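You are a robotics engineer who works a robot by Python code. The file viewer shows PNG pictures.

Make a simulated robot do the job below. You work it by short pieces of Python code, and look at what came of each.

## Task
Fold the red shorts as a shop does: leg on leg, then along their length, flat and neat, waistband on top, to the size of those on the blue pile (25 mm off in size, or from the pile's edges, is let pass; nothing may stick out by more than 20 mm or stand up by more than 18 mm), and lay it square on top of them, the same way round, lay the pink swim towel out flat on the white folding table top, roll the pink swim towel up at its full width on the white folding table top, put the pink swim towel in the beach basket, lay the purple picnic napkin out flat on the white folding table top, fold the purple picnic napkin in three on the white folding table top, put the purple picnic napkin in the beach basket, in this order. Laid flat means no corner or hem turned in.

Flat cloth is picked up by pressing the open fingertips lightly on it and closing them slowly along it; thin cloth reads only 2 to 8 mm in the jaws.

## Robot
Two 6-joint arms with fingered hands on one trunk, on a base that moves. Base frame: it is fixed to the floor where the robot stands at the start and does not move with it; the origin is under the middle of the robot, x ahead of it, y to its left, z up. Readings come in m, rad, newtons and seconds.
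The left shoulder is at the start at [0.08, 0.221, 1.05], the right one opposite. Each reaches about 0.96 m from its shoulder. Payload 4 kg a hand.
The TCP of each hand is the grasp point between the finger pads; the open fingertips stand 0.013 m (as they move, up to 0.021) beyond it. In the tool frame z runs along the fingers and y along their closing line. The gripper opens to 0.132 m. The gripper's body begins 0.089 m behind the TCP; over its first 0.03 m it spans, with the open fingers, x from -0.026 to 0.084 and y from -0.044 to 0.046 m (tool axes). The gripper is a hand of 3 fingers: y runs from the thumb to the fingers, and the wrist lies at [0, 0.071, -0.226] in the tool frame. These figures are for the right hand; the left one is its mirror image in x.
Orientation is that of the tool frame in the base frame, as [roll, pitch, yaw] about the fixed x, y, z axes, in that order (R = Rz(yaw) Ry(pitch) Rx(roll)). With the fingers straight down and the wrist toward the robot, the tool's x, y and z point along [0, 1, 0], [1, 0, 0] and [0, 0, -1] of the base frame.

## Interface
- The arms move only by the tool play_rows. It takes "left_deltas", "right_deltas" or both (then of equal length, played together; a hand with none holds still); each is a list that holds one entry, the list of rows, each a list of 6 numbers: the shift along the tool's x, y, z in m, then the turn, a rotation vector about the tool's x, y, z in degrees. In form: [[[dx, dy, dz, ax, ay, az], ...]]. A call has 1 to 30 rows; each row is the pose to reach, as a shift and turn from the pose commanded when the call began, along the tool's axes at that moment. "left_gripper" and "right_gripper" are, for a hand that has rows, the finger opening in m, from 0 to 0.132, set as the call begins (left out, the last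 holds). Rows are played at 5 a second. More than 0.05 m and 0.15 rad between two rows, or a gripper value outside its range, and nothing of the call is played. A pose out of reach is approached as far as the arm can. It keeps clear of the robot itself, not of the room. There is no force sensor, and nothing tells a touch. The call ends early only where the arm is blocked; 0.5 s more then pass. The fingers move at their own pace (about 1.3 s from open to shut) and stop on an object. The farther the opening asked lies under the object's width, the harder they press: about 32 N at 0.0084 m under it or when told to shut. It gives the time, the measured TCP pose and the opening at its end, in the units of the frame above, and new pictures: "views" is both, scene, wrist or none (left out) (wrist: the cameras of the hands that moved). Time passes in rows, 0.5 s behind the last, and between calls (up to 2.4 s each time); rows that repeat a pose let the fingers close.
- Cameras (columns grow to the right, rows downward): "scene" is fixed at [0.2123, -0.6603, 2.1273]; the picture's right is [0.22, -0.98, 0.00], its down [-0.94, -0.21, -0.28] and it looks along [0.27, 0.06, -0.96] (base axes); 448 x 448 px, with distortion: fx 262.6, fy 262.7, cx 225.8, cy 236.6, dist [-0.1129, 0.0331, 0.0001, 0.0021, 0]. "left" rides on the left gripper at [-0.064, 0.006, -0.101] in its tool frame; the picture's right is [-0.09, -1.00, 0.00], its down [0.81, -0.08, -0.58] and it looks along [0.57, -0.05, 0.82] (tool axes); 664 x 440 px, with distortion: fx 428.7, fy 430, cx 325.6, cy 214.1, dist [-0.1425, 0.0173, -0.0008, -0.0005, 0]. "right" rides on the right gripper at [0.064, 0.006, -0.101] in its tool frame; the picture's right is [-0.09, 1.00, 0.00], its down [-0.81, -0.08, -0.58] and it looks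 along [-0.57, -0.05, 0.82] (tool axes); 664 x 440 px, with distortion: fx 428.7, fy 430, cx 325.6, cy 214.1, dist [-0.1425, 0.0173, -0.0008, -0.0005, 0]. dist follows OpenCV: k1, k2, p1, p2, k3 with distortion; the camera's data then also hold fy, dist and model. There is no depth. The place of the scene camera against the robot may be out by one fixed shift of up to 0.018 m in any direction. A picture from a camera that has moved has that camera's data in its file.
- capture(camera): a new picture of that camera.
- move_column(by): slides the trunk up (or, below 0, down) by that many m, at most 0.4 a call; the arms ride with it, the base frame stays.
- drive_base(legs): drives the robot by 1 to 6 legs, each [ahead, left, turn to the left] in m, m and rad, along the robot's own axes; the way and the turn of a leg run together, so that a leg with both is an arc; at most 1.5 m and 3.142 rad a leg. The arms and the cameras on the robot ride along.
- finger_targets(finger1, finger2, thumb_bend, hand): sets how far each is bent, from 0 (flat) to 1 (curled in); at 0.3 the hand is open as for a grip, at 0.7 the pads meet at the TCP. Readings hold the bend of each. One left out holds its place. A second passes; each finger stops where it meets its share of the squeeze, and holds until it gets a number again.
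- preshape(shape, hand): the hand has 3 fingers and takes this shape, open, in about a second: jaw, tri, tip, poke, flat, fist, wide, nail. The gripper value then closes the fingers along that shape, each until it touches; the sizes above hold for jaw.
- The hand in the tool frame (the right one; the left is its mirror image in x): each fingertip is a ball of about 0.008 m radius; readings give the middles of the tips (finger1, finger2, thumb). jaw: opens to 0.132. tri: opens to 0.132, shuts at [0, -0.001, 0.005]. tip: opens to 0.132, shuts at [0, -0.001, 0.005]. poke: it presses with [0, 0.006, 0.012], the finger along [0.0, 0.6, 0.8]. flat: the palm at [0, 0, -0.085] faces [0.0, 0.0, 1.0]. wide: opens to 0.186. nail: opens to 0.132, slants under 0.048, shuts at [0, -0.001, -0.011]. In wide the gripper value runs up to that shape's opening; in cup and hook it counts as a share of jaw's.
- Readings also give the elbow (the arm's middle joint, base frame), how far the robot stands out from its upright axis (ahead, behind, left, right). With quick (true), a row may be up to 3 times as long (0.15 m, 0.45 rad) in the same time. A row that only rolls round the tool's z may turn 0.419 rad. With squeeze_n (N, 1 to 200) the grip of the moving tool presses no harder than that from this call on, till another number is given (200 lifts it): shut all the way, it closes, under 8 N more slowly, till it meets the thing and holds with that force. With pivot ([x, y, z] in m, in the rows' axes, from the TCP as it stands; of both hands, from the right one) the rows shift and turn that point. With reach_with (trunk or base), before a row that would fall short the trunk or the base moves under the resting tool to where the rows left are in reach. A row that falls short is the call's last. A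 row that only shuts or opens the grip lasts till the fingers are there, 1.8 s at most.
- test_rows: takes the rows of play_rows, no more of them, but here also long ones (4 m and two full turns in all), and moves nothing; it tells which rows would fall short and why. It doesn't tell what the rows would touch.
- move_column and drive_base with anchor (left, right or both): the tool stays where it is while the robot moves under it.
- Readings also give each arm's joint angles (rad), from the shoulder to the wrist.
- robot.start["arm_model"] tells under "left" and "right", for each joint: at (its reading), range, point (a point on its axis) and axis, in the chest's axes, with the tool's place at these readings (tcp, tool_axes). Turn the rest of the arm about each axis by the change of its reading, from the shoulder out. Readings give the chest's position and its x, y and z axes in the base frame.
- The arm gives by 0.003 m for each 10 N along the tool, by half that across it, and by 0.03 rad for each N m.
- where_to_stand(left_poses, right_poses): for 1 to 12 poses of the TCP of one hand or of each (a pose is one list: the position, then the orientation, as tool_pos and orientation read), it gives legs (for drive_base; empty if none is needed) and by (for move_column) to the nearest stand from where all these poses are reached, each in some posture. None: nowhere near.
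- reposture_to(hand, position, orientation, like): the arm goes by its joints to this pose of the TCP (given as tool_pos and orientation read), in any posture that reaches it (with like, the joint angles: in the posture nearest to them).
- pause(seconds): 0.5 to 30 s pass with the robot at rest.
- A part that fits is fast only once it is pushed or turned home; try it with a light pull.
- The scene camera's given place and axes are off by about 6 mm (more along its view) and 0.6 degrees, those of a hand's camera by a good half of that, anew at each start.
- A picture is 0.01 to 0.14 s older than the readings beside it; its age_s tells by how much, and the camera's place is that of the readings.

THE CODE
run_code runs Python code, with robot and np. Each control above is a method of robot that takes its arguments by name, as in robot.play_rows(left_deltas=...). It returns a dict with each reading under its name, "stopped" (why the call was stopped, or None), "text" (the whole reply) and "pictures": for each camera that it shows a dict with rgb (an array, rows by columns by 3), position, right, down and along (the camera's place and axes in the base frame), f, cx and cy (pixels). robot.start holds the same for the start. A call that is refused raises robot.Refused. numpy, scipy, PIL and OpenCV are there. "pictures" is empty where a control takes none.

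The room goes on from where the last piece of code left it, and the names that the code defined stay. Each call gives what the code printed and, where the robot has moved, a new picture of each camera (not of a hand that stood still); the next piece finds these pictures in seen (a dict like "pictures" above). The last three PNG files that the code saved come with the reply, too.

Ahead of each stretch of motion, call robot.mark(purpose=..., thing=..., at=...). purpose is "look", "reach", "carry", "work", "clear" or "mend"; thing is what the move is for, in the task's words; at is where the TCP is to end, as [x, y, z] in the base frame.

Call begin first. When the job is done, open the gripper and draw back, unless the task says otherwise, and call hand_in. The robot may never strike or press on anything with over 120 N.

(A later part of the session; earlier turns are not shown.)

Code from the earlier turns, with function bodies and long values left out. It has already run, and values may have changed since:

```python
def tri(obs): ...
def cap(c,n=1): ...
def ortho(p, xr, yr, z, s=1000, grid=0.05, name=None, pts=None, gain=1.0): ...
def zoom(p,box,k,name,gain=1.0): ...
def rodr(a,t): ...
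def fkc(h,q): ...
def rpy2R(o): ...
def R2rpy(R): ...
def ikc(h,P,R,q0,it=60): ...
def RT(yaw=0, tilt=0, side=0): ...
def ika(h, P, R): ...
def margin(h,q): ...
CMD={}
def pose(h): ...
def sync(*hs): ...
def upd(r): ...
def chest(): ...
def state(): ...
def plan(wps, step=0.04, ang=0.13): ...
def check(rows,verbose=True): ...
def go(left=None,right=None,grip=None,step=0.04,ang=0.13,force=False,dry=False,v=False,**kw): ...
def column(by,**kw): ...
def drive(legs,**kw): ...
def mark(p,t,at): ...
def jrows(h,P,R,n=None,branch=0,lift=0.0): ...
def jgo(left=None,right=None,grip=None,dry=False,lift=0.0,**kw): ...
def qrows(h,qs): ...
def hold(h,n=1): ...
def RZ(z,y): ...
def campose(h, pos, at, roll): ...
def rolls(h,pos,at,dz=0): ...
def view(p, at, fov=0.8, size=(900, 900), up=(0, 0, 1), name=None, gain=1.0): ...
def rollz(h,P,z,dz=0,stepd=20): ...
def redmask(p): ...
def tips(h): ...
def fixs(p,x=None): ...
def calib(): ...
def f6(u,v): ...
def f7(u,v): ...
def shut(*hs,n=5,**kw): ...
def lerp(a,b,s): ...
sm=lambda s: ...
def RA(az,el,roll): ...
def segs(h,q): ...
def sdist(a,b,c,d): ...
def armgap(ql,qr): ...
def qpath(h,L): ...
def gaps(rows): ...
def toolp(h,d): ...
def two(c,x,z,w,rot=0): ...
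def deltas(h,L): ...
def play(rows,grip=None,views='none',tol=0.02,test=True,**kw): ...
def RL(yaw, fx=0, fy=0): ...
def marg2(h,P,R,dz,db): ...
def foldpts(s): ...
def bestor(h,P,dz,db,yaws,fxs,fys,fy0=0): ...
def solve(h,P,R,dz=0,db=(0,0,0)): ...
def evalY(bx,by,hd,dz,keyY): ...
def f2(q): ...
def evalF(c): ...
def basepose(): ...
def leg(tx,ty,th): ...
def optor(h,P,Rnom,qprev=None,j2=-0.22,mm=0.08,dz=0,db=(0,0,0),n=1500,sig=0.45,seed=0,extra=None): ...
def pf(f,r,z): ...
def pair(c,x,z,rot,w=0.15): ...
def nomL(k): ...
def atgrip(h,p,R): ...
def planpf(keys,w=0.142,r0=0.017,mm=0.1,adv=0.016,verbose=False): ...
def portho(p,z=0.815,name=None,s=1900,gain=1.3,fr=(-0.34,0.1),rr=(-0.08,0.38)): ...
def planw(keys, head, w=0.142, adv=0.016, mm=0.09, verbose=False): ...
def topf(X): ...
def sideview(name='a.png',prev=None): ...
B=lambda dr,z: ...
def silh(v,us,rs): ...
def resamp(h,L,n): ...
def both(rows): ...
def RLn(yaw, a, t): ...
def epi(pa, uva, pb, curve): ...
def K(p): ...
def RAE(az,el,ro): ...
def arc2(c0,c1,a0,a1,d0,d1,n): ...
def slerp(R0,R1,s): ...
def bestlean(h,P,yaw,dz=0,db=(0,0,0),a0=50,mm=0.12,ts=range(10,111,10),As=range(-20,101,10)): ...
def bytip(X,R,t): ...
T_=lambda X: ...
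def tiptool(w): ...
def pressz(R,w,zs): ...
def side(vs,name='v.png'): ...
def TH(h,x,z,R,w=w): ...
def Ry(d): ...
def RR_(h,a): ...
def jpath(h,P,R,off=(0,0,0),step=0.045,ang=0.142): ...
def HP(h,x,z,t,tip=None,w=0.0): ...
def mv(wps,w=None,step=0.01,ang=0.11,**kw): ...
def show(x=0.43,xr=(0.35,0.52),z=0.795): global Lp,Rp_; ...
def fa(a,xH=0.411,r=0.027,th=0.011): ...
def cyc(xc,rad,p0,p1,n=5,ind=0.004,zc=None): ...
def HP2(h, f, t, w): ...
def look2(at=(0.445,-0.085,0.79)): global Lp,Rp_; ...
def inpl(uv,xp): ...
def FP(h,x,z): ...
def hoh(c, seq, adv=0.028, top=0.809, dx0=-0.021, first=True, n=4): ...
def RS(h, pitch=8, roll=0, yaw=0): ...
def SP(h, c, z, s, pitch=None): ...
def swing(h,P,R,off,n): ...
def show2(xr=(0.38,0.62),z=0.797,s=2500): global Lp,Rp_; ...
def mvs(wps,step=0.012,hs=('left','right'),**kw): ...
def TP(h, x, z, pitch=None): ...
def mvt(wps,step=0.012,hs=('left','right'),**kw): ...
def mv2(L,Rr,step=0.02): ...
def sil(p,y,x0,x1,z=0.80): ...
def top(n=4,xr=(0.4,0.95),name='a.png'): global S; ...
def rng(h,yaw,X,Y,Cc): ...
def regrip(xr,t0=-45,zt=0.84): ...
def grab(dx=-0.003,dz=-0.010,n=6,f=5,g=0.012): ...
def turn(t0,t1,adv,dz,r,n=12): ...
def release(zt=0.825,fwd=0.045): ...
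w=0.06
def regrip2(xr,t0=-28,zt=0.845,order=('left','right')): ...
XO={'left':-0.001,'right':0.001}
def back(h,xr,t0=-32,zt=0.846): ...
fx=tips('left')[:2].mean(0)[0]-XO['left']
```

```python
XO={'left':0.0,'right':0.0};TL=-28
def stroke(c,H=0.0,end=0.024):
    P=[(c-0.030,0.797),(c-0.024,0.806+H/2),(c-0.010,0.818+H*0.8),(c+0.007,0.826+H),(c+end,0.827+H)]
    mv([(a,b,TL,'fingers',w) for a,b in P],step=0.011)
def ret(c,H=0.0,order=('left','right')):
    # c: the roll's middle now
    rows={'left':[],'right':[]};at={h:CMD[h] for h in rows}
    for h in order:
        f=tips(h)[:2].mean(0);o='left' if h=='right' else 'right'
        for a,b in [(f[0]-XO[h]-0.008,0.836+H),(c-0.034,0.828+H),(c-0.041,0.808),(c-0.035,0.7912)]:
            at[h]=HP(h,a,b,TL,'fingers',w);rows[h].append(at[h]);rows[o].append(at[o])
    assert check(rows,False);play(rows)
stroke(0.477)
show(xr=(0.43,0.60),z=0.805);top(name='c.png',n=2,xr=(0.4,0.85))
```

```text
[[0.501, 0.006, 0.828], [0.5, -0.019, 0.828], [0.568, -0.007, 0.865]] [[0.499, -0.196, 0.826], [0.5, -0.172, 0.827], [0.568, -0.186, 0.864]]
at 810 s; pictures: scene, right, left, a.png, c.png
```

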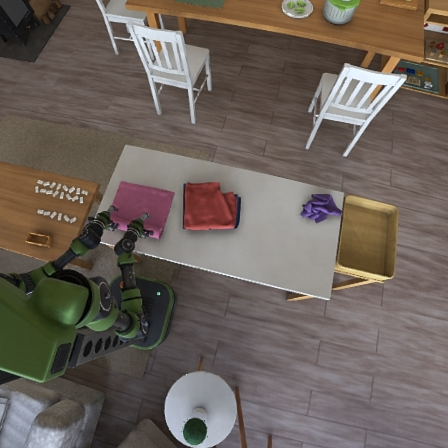

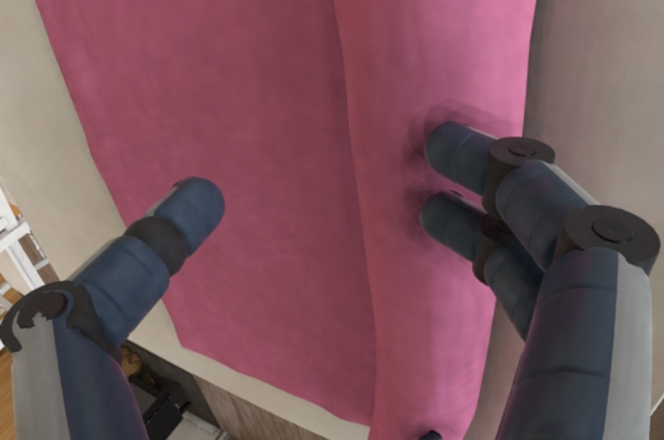

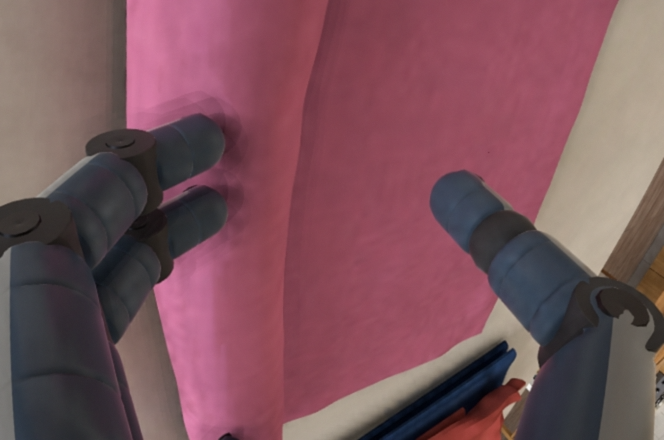

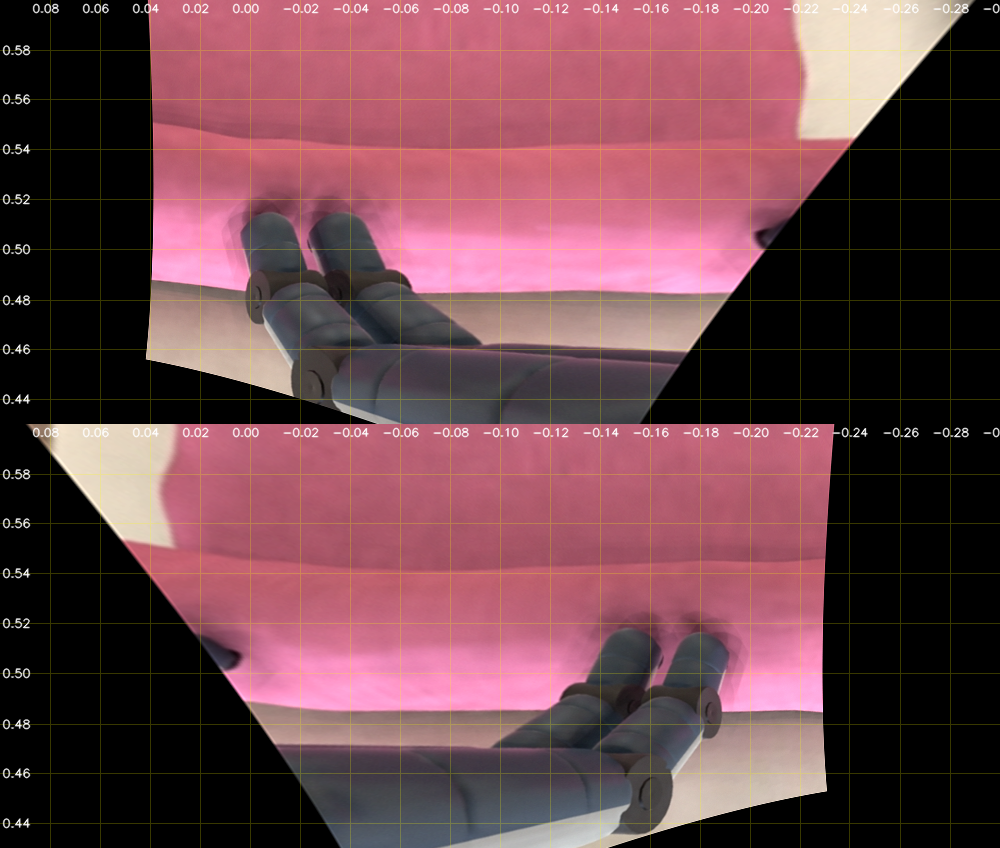

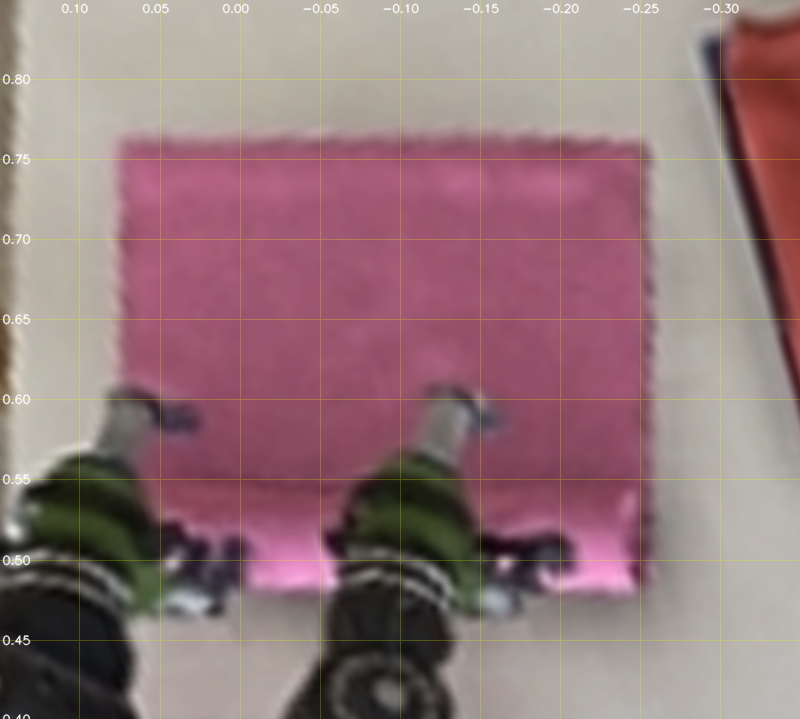

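```python
mark('work','pink swim towel',[0.61,-0.184,0.85])
mv([(0.519,0.828,TL,'fingers',w)],step=0.011)
ret(0.522)
show(xr=(0.45,0.62),z=0.805)
```

```text
[[0.487, 0.006, 0.793], [0.486, -0.018, 0.793], [0.553, -0.006, 0.83]] [[0.485, -0.195, 0.792], [0.486, -0.171, 0.794], [0.554, -0.186, 0.831]]
at 813 s; pictures: scene, right, left, a.png
```

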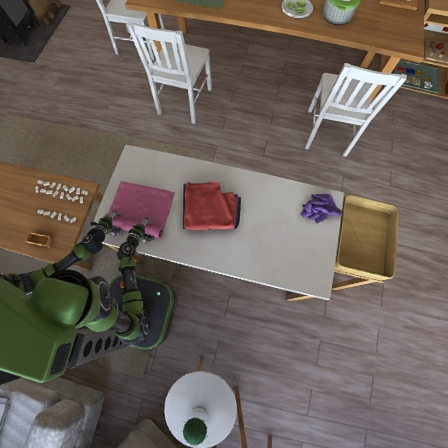

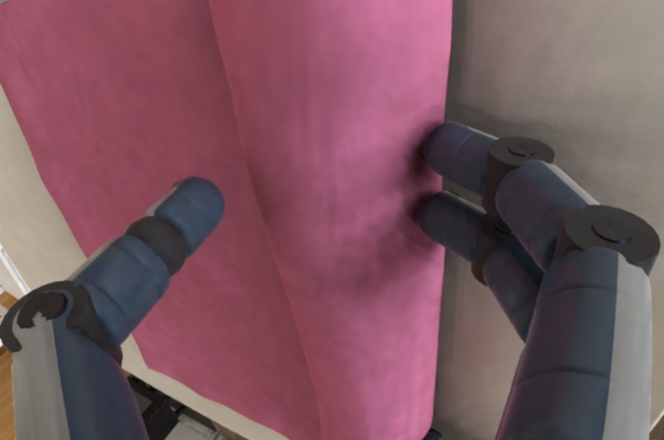

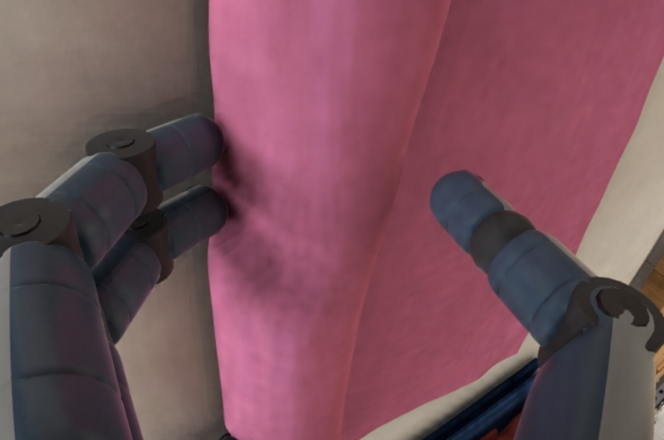

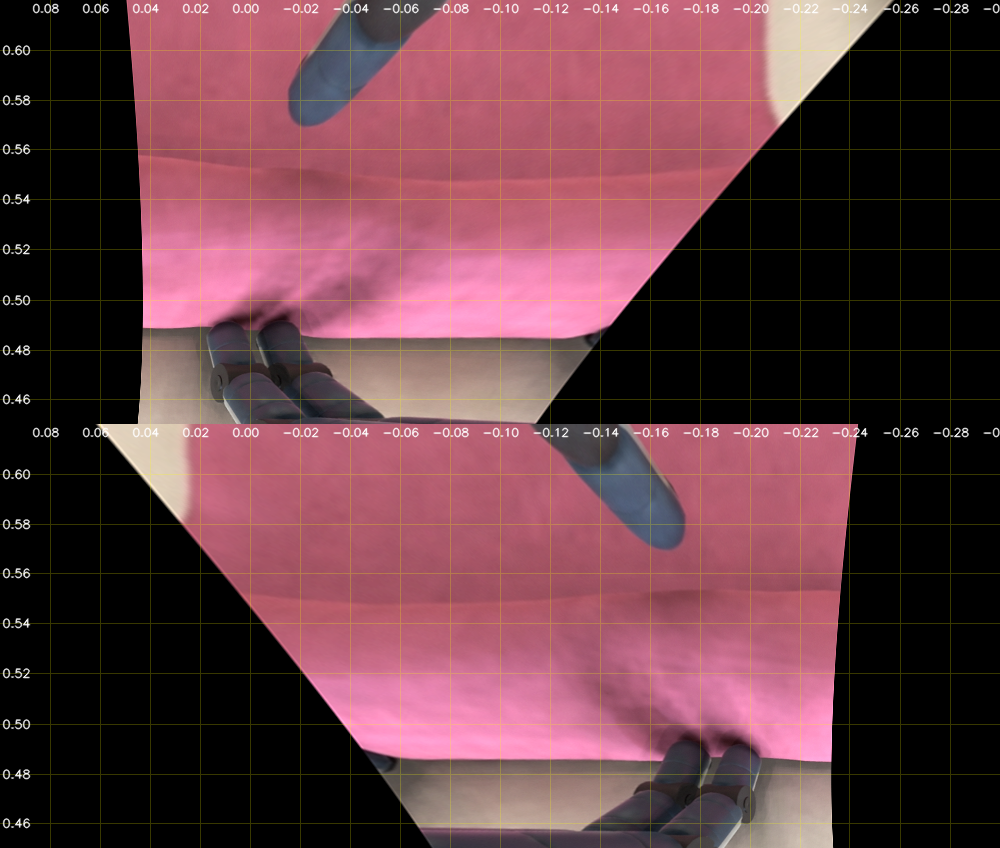

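```python
def rear(x0):
    out=[]
    for h,y in (('left',-0.085),('right',-0.105)):
        p=cap(h,1);im=ortho(p,(x0-0.05,x0+0.03),(y-0.006,y+0.006),0.805,s=2000,grid=0).astype(float).mean(1)[::-1]
        pink=(im[:,0]>1.45*im[:,1])&(im[:,0]>70);xs=x0-0.05+(np.arange(len(im))+.5)/2000
        i=[k for k in range(len(im)-10) if pink[k:k+10].all()]
        out.append(xs[i[0]] if i else np.nan)
    return np.array(out)
stroke(0.518,H=0.001,end=0.04)
r_=rear(0.55);print(r_)
show(xr=(0.49,0.66),z=0.805);top(name='c.png',n=2,xr=(0.4,0.85))
```

```text
[0.5387 0.5427]
[[0.558, 0.007, 0.83], [0.557, -0.017, 0.83], [0.624, -0.005, 0.867]] [[0.556, -0.194, 0.829], [0.557, -0.17, 0.83], [0.624, -0.185, 0.868]]
at 816 s; pictures: scene, right, left, a.png, c.png
```

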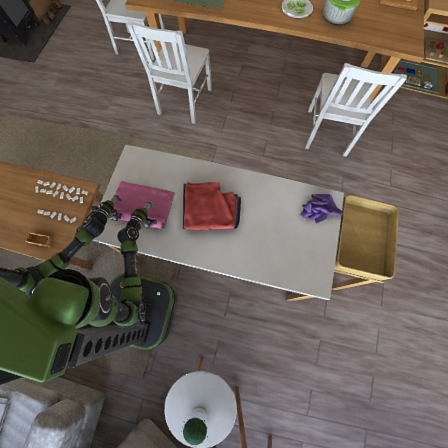

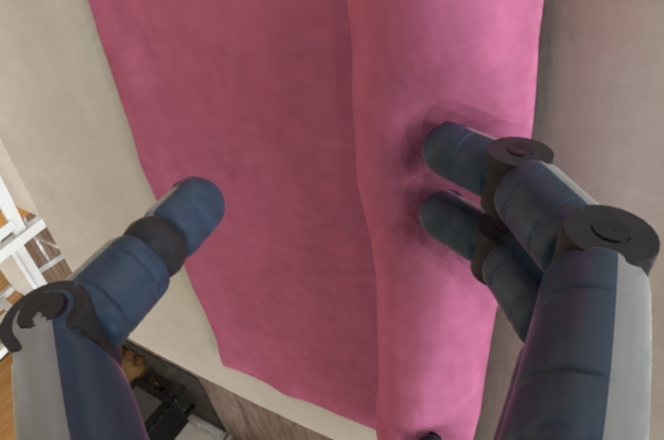

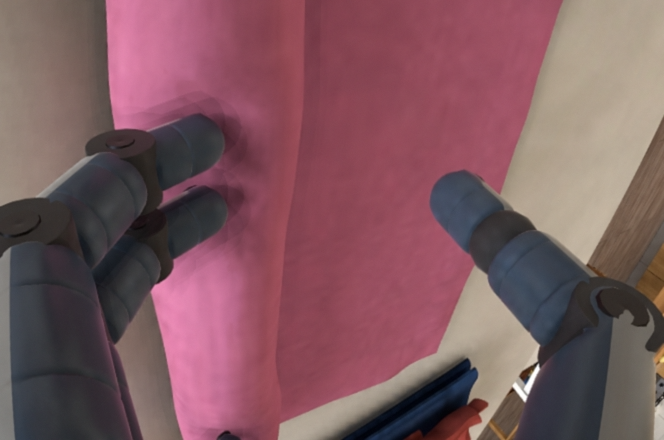

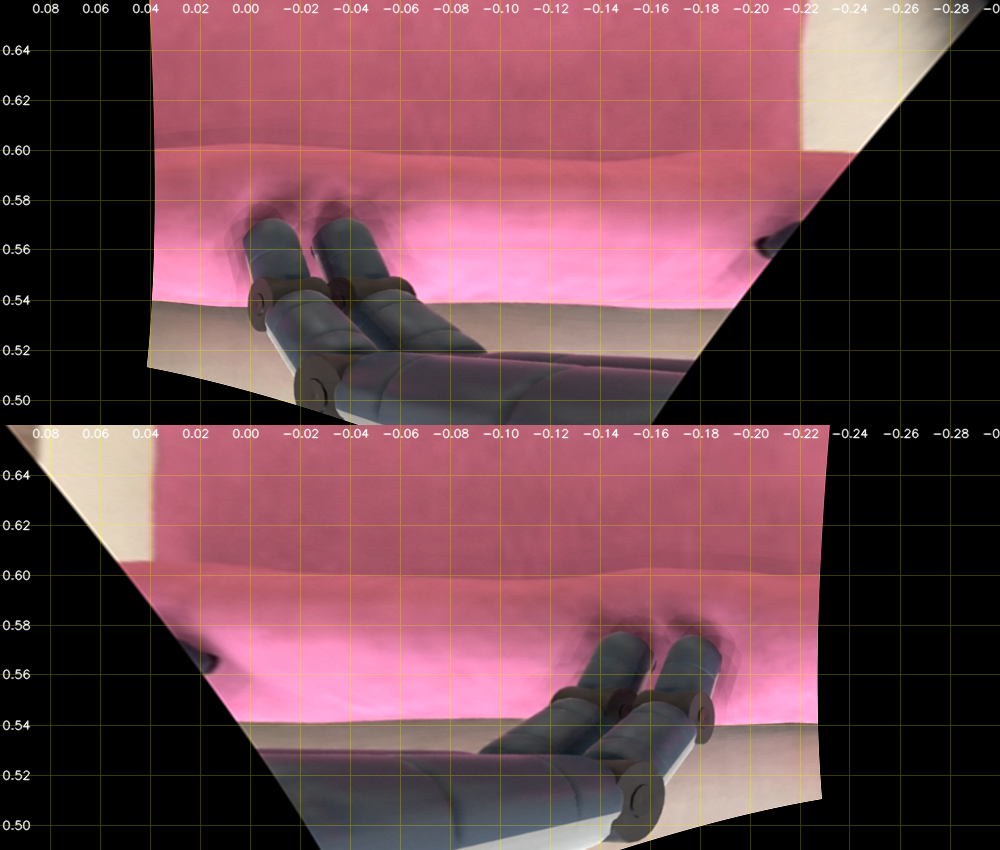

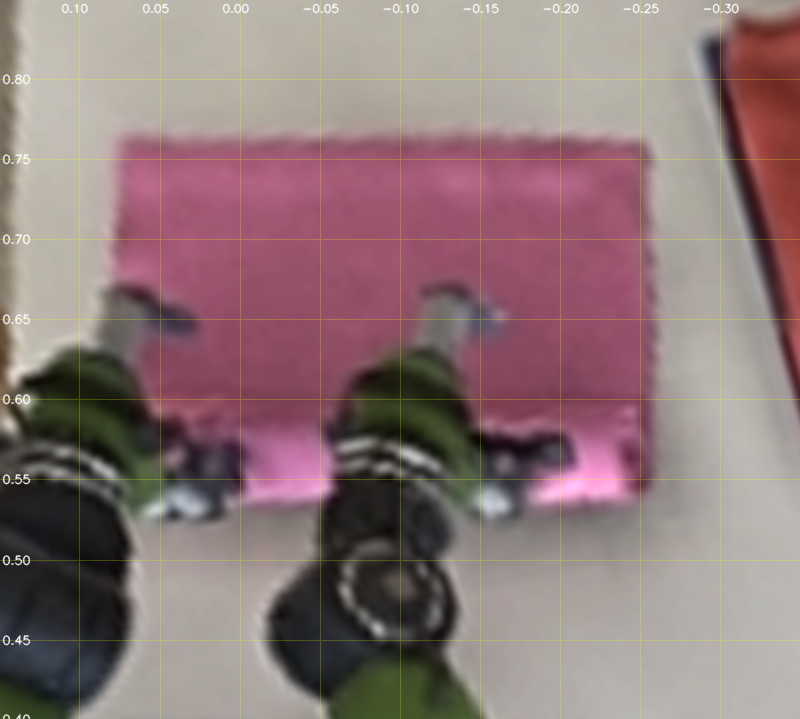

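```python
ret(0.570,H=0.003)
r_=rear(0.55);print(r_)
c=0.567
stroke(c,H=0.003,end=0.042)
r_=rear(0.60);print(r_)
show(xr=(0.54,0.71),z=0.805);top(name='c.png',n=2,xr=(0.4,0.85))
```

```text
[0.5248 0.5252]
[0.5807 0.5897]
[[0.609, 0.007, 0.83], [0.607, -0.017, 0.832], [0.675, -0.006, 0.868]] [[0.607, -0.196, 0.832], [0.608, -0.172, 0.832], [0.676, -0.186, 0.869]]
at 821 s; pictures: scene, right, left, a.png, c.png
```

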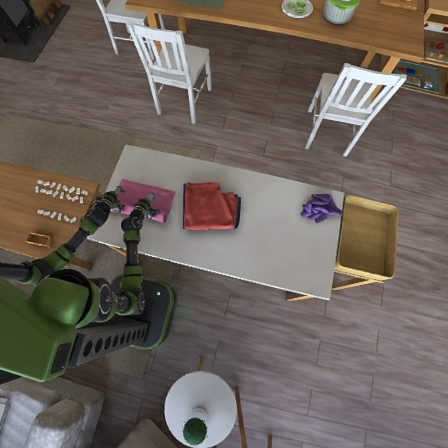

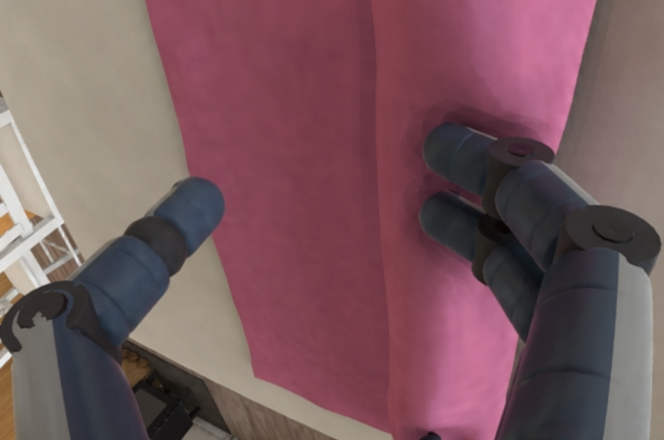

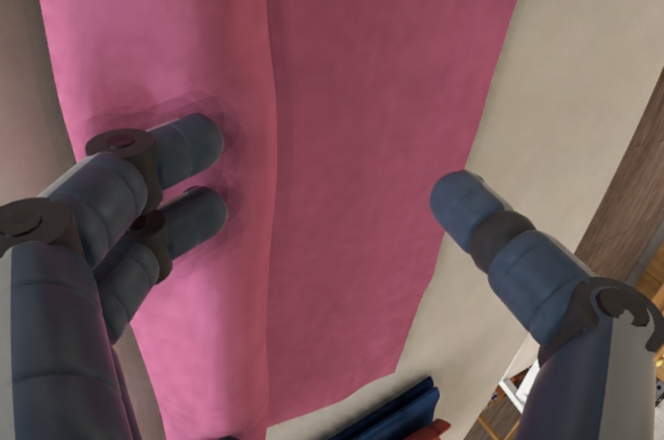

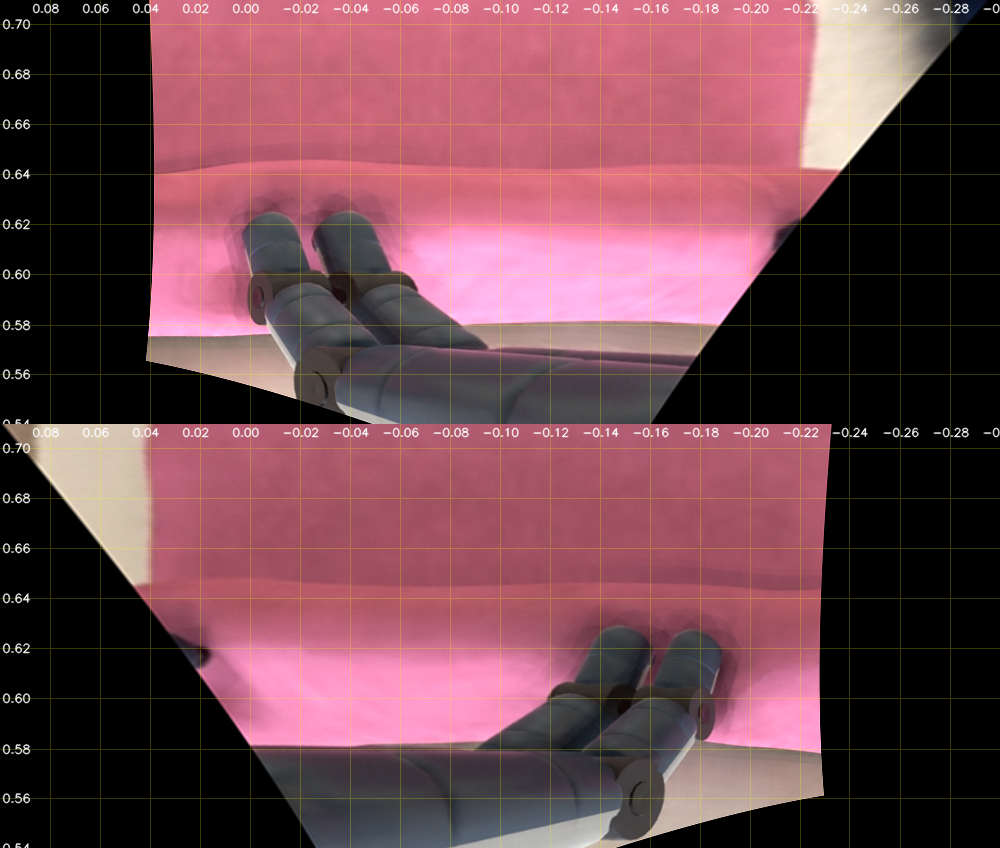

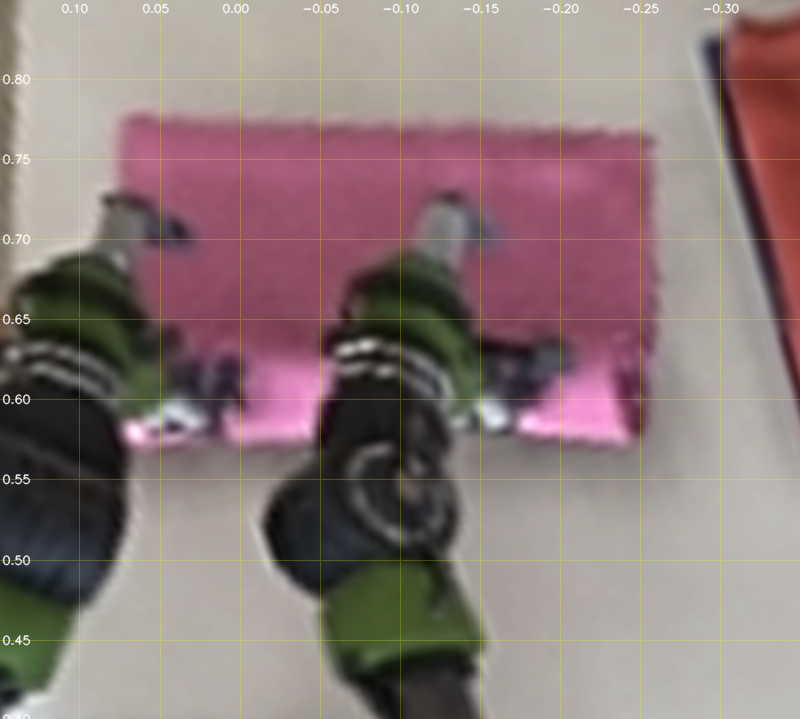

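```python
ret(0.609,H=0.008,order=('right','left'))
r_=rear(0.59);print(r_)
stroke(0.606,H=0.007,end=0.042)
r_=rear(0.64);print(r_)
show(xr=(0.58,0.75),z=0.805);top(name='c.png',n=2,xr=(0.5,0.9))
```

```text
[0.5617 0.5637]
[0.6222 0.6312]
[[0.646, 0.007, 0.835], [0.647, -0.017, 0.835], [0.714, -0.005, 0.873]] [[0.647, -0.197, 0.836], [0.648, -0.173, 0.836], [0.716, -0.187, 0.873]]
at 827 s; pictures: scene, right, left, a.png, c.png
```

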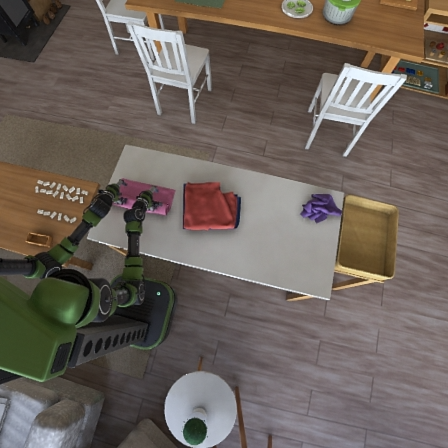

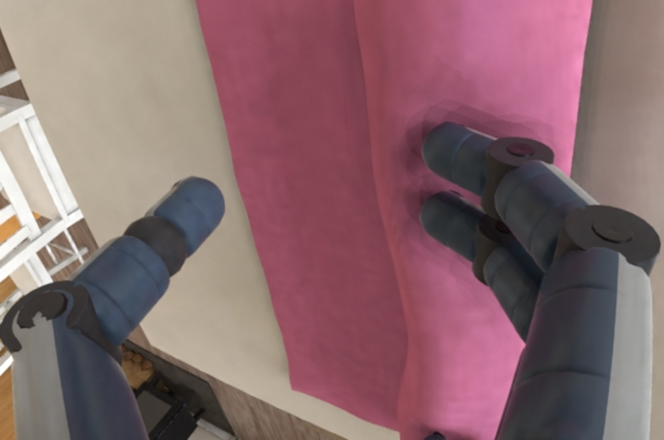

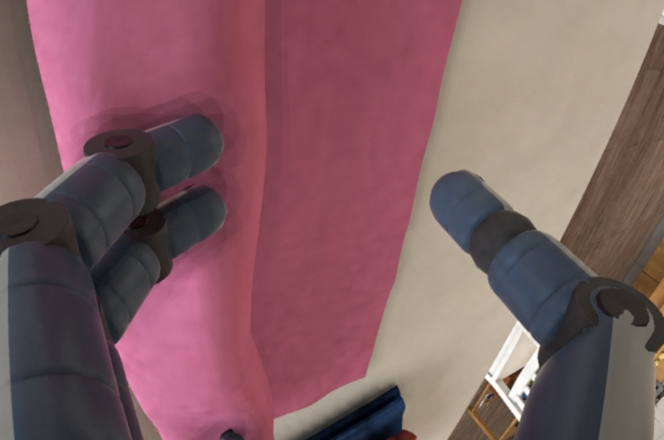

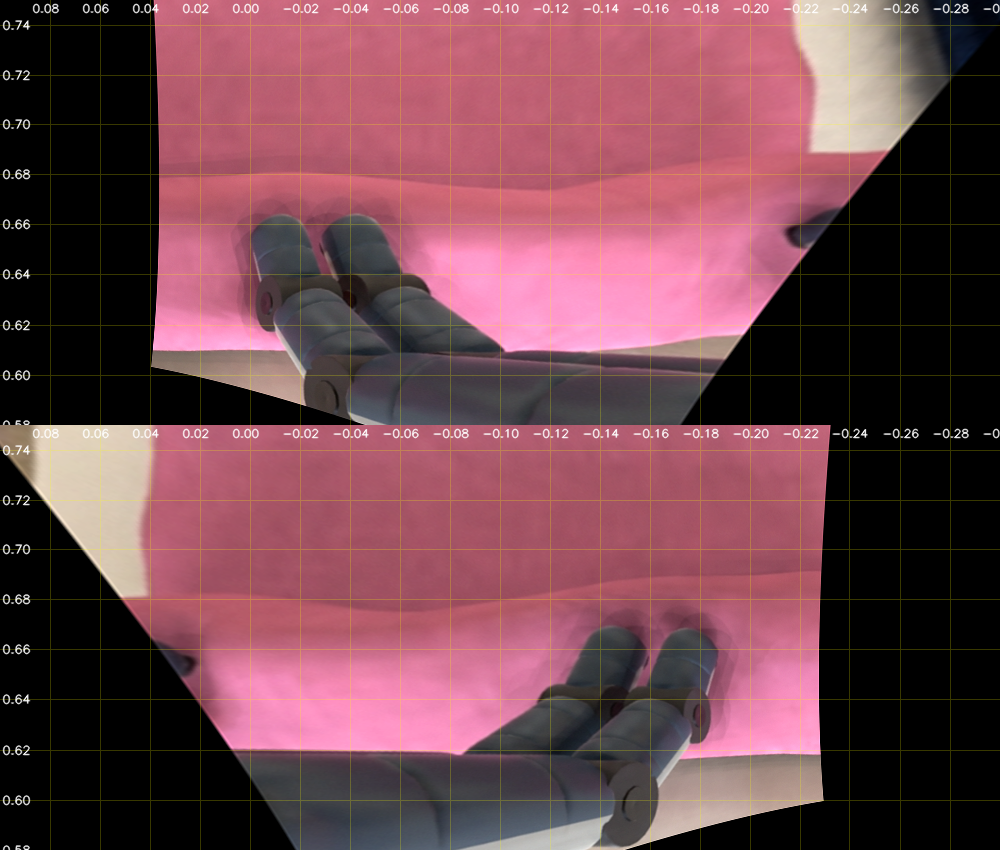

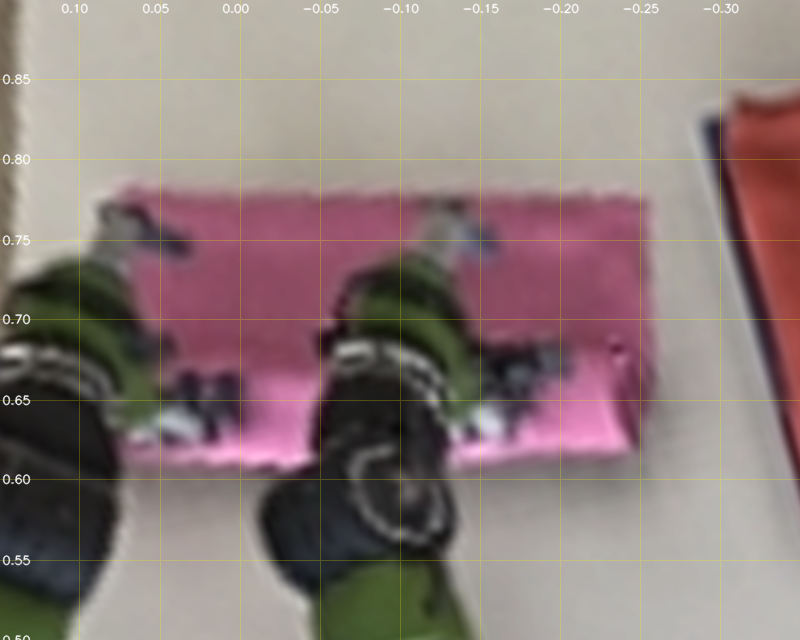

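```python
mark('work','pink swim towel',[0.82,-0.184,0.86])
XO={'left':-0.002,'right':0.002}
ret(0.644,H=0.011,order=('left','right'))
XO={'left':0.0,'right':0.0}
stroke(0.642,H=0.008,end=0.045)
show(xr=(0.62,0.79),z=0.805);top(name='c.png',n=2,xr=(0.55,0.9))
```

```text
[[0.685, 0.007, 0.836], [0.686, -0.017, 0.836], [0.753, -0.005, 0.873]] [[0.687, -0.195, 0.836], [0.687, -0.171, 0.836], [0.755, -0.186, 0.873]]
at 832 s; pictures: scene, right, left, a.png, c.png
```

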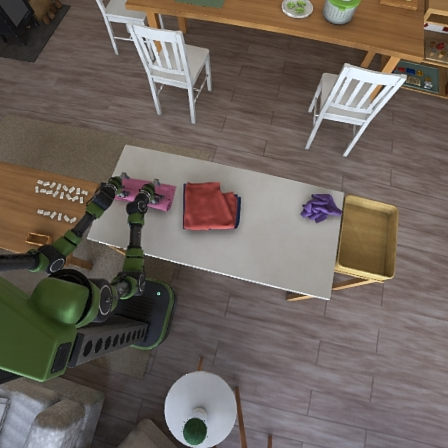

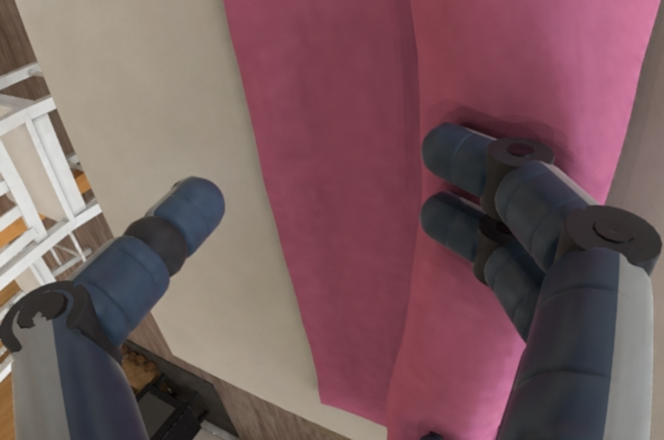

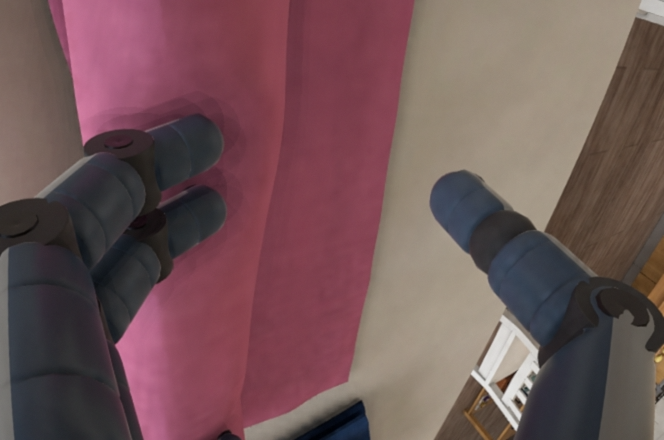

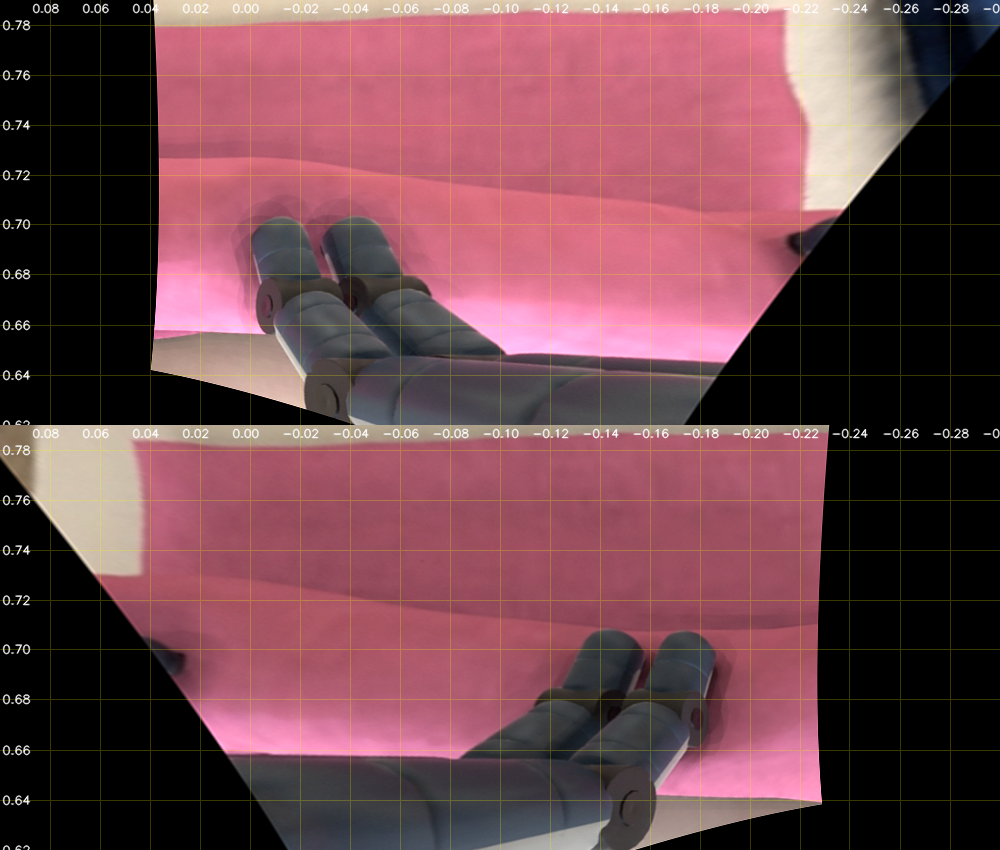

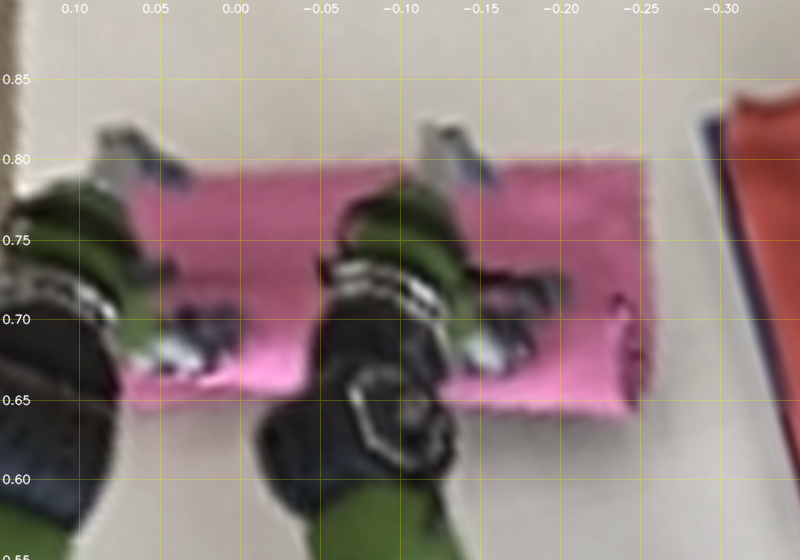

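```python
XO={'left':0.007,'right':-0.009}
ret(0.681,H=0.012,order=('right','left'))
show(xr=(0.60,0.82),z=0.805);top(name='c.png',n=4,xr=(0.55,0.9))
```

```text
[[0.654, 0.006, 0.804], [0.656, -0.019, 0.804], [0.719, -0.007, 0.838]] [[0.636, -0.195, 0.794], [0.636, -0.171, 0.794], [0.704, -0.186, 0.831]]
at 834 s; pictures: scene, right, left, a.png, c.png
```

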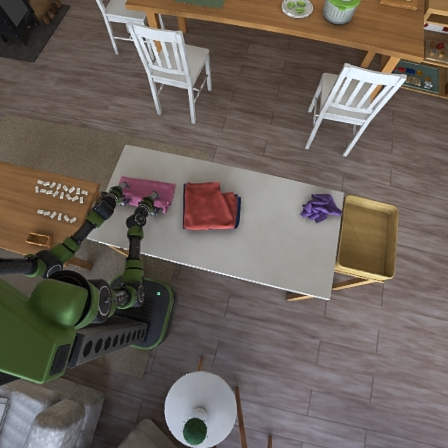

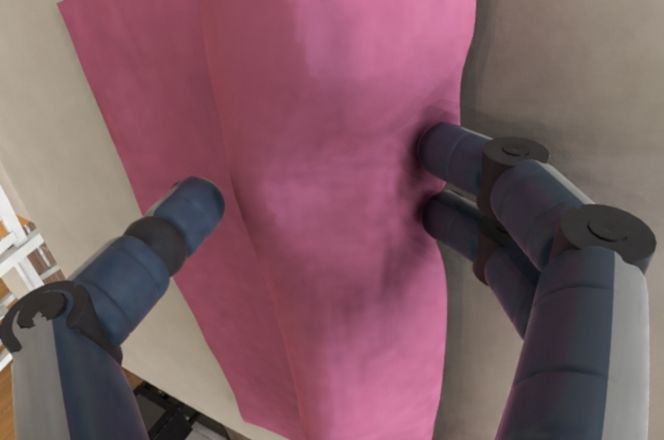

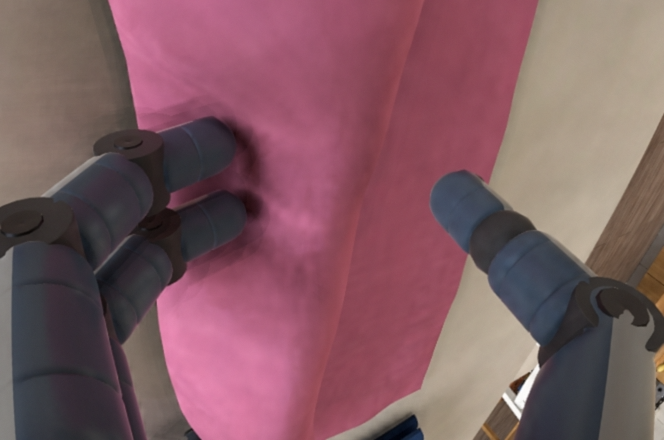

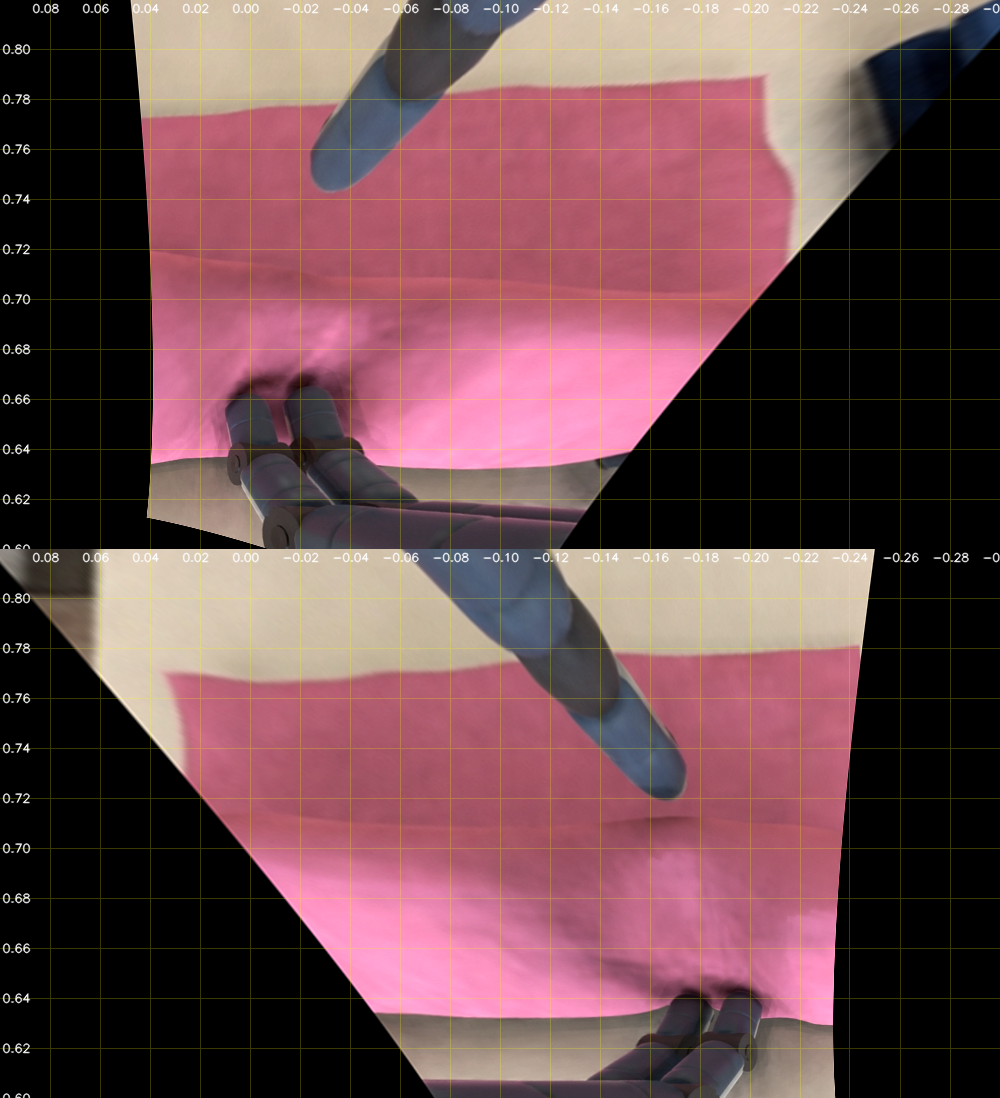

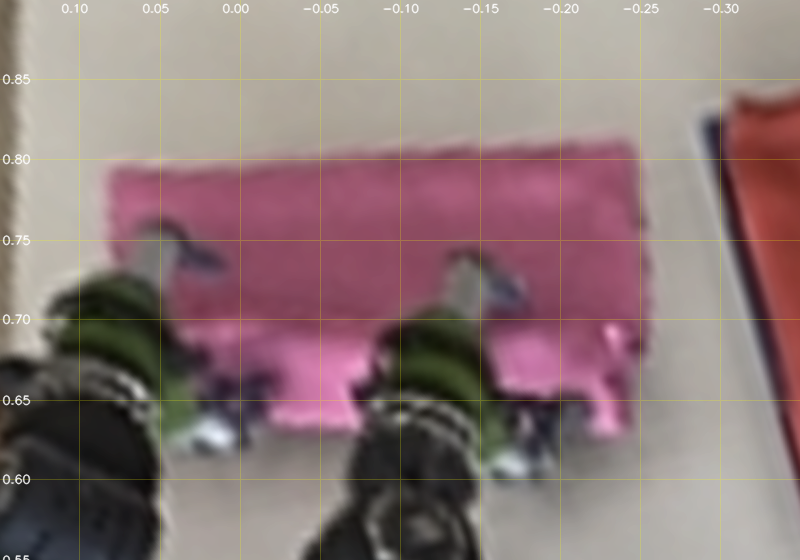

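```python
XO={'left':0.0,'right':0.0}
mark('mend','pink swim towel',[0.665,-0.006,0.815])
go(left=[HP('left',a,b,TL,'fingers',w) for a,b in [(0.652,0.825),(0.64,0.838),(0.624,0.825),(0.622,0.803),(0.632,0.7912)]],step=0.025)
show(xr=(0.60,0.82),z=0.805)
```

```text
[[0.63, 0.007, 0.793], [0.63, -0.017, 0.793], [0.698, -0.006, 0.83]] [[0.635, -0.196, 0.795], [0.637, -0.171, 0.795], [0.704, -0.186, 0.832]]
at 836 s; pictures: scene, left, a.png
```

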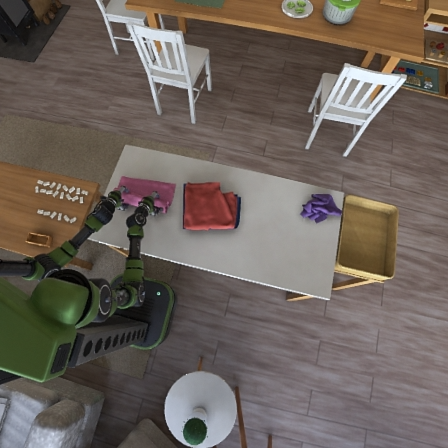

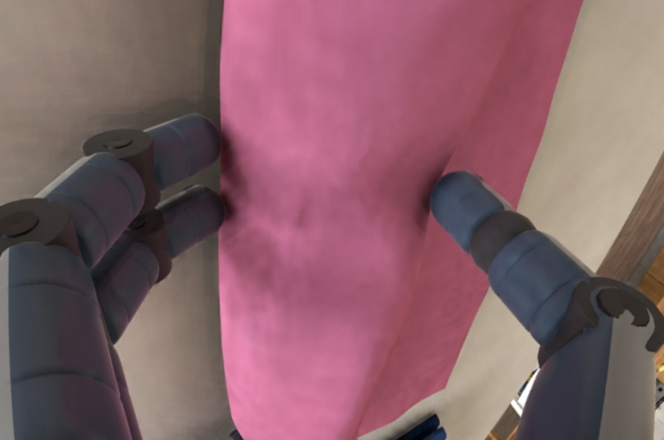

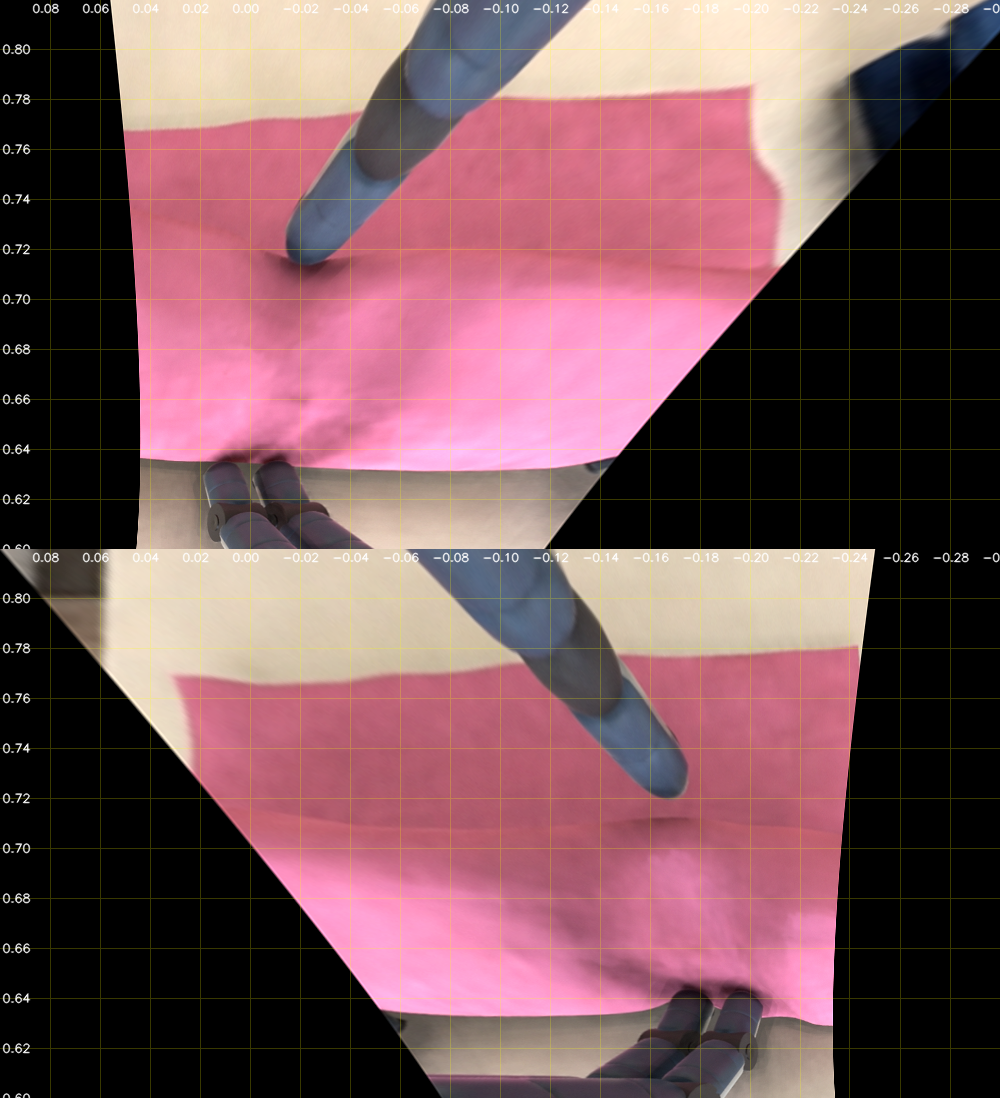

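```python
mark('work','pink swim towel',[0.75,-0.184,0.86])
def stroke(c,H=0.0,end=0.03,**kw):
    P=[(c-0.035,0.796),(c-0.031,0.806),(c-0.019,0.818+H/2),(c-0.002,0.827+H),(c+0.016,0.832+H),(c+end,0.833+H)]
    mv([(a,b,TL,'fingers',w) for a,b in P],step=0.012,**kw)
w=0.075
stroke(0.671,w=w,end=0.032)
show(xr=(0.63,0.85),z=0.805);top(name='c.png',n=2,xr=(0.55,0.9))
```

```text
[[0.702, 0.007, 0.833], [0.702, -0.017, 0.834], [0.783, -0.005, 0.878]] [[0.702, -0.195, 0.834], [0.702, -0.171, 0.835], [0.783, -0.186, 0.878]]
at 839 s; pictures: scene, right, left, a.png, c.png
```

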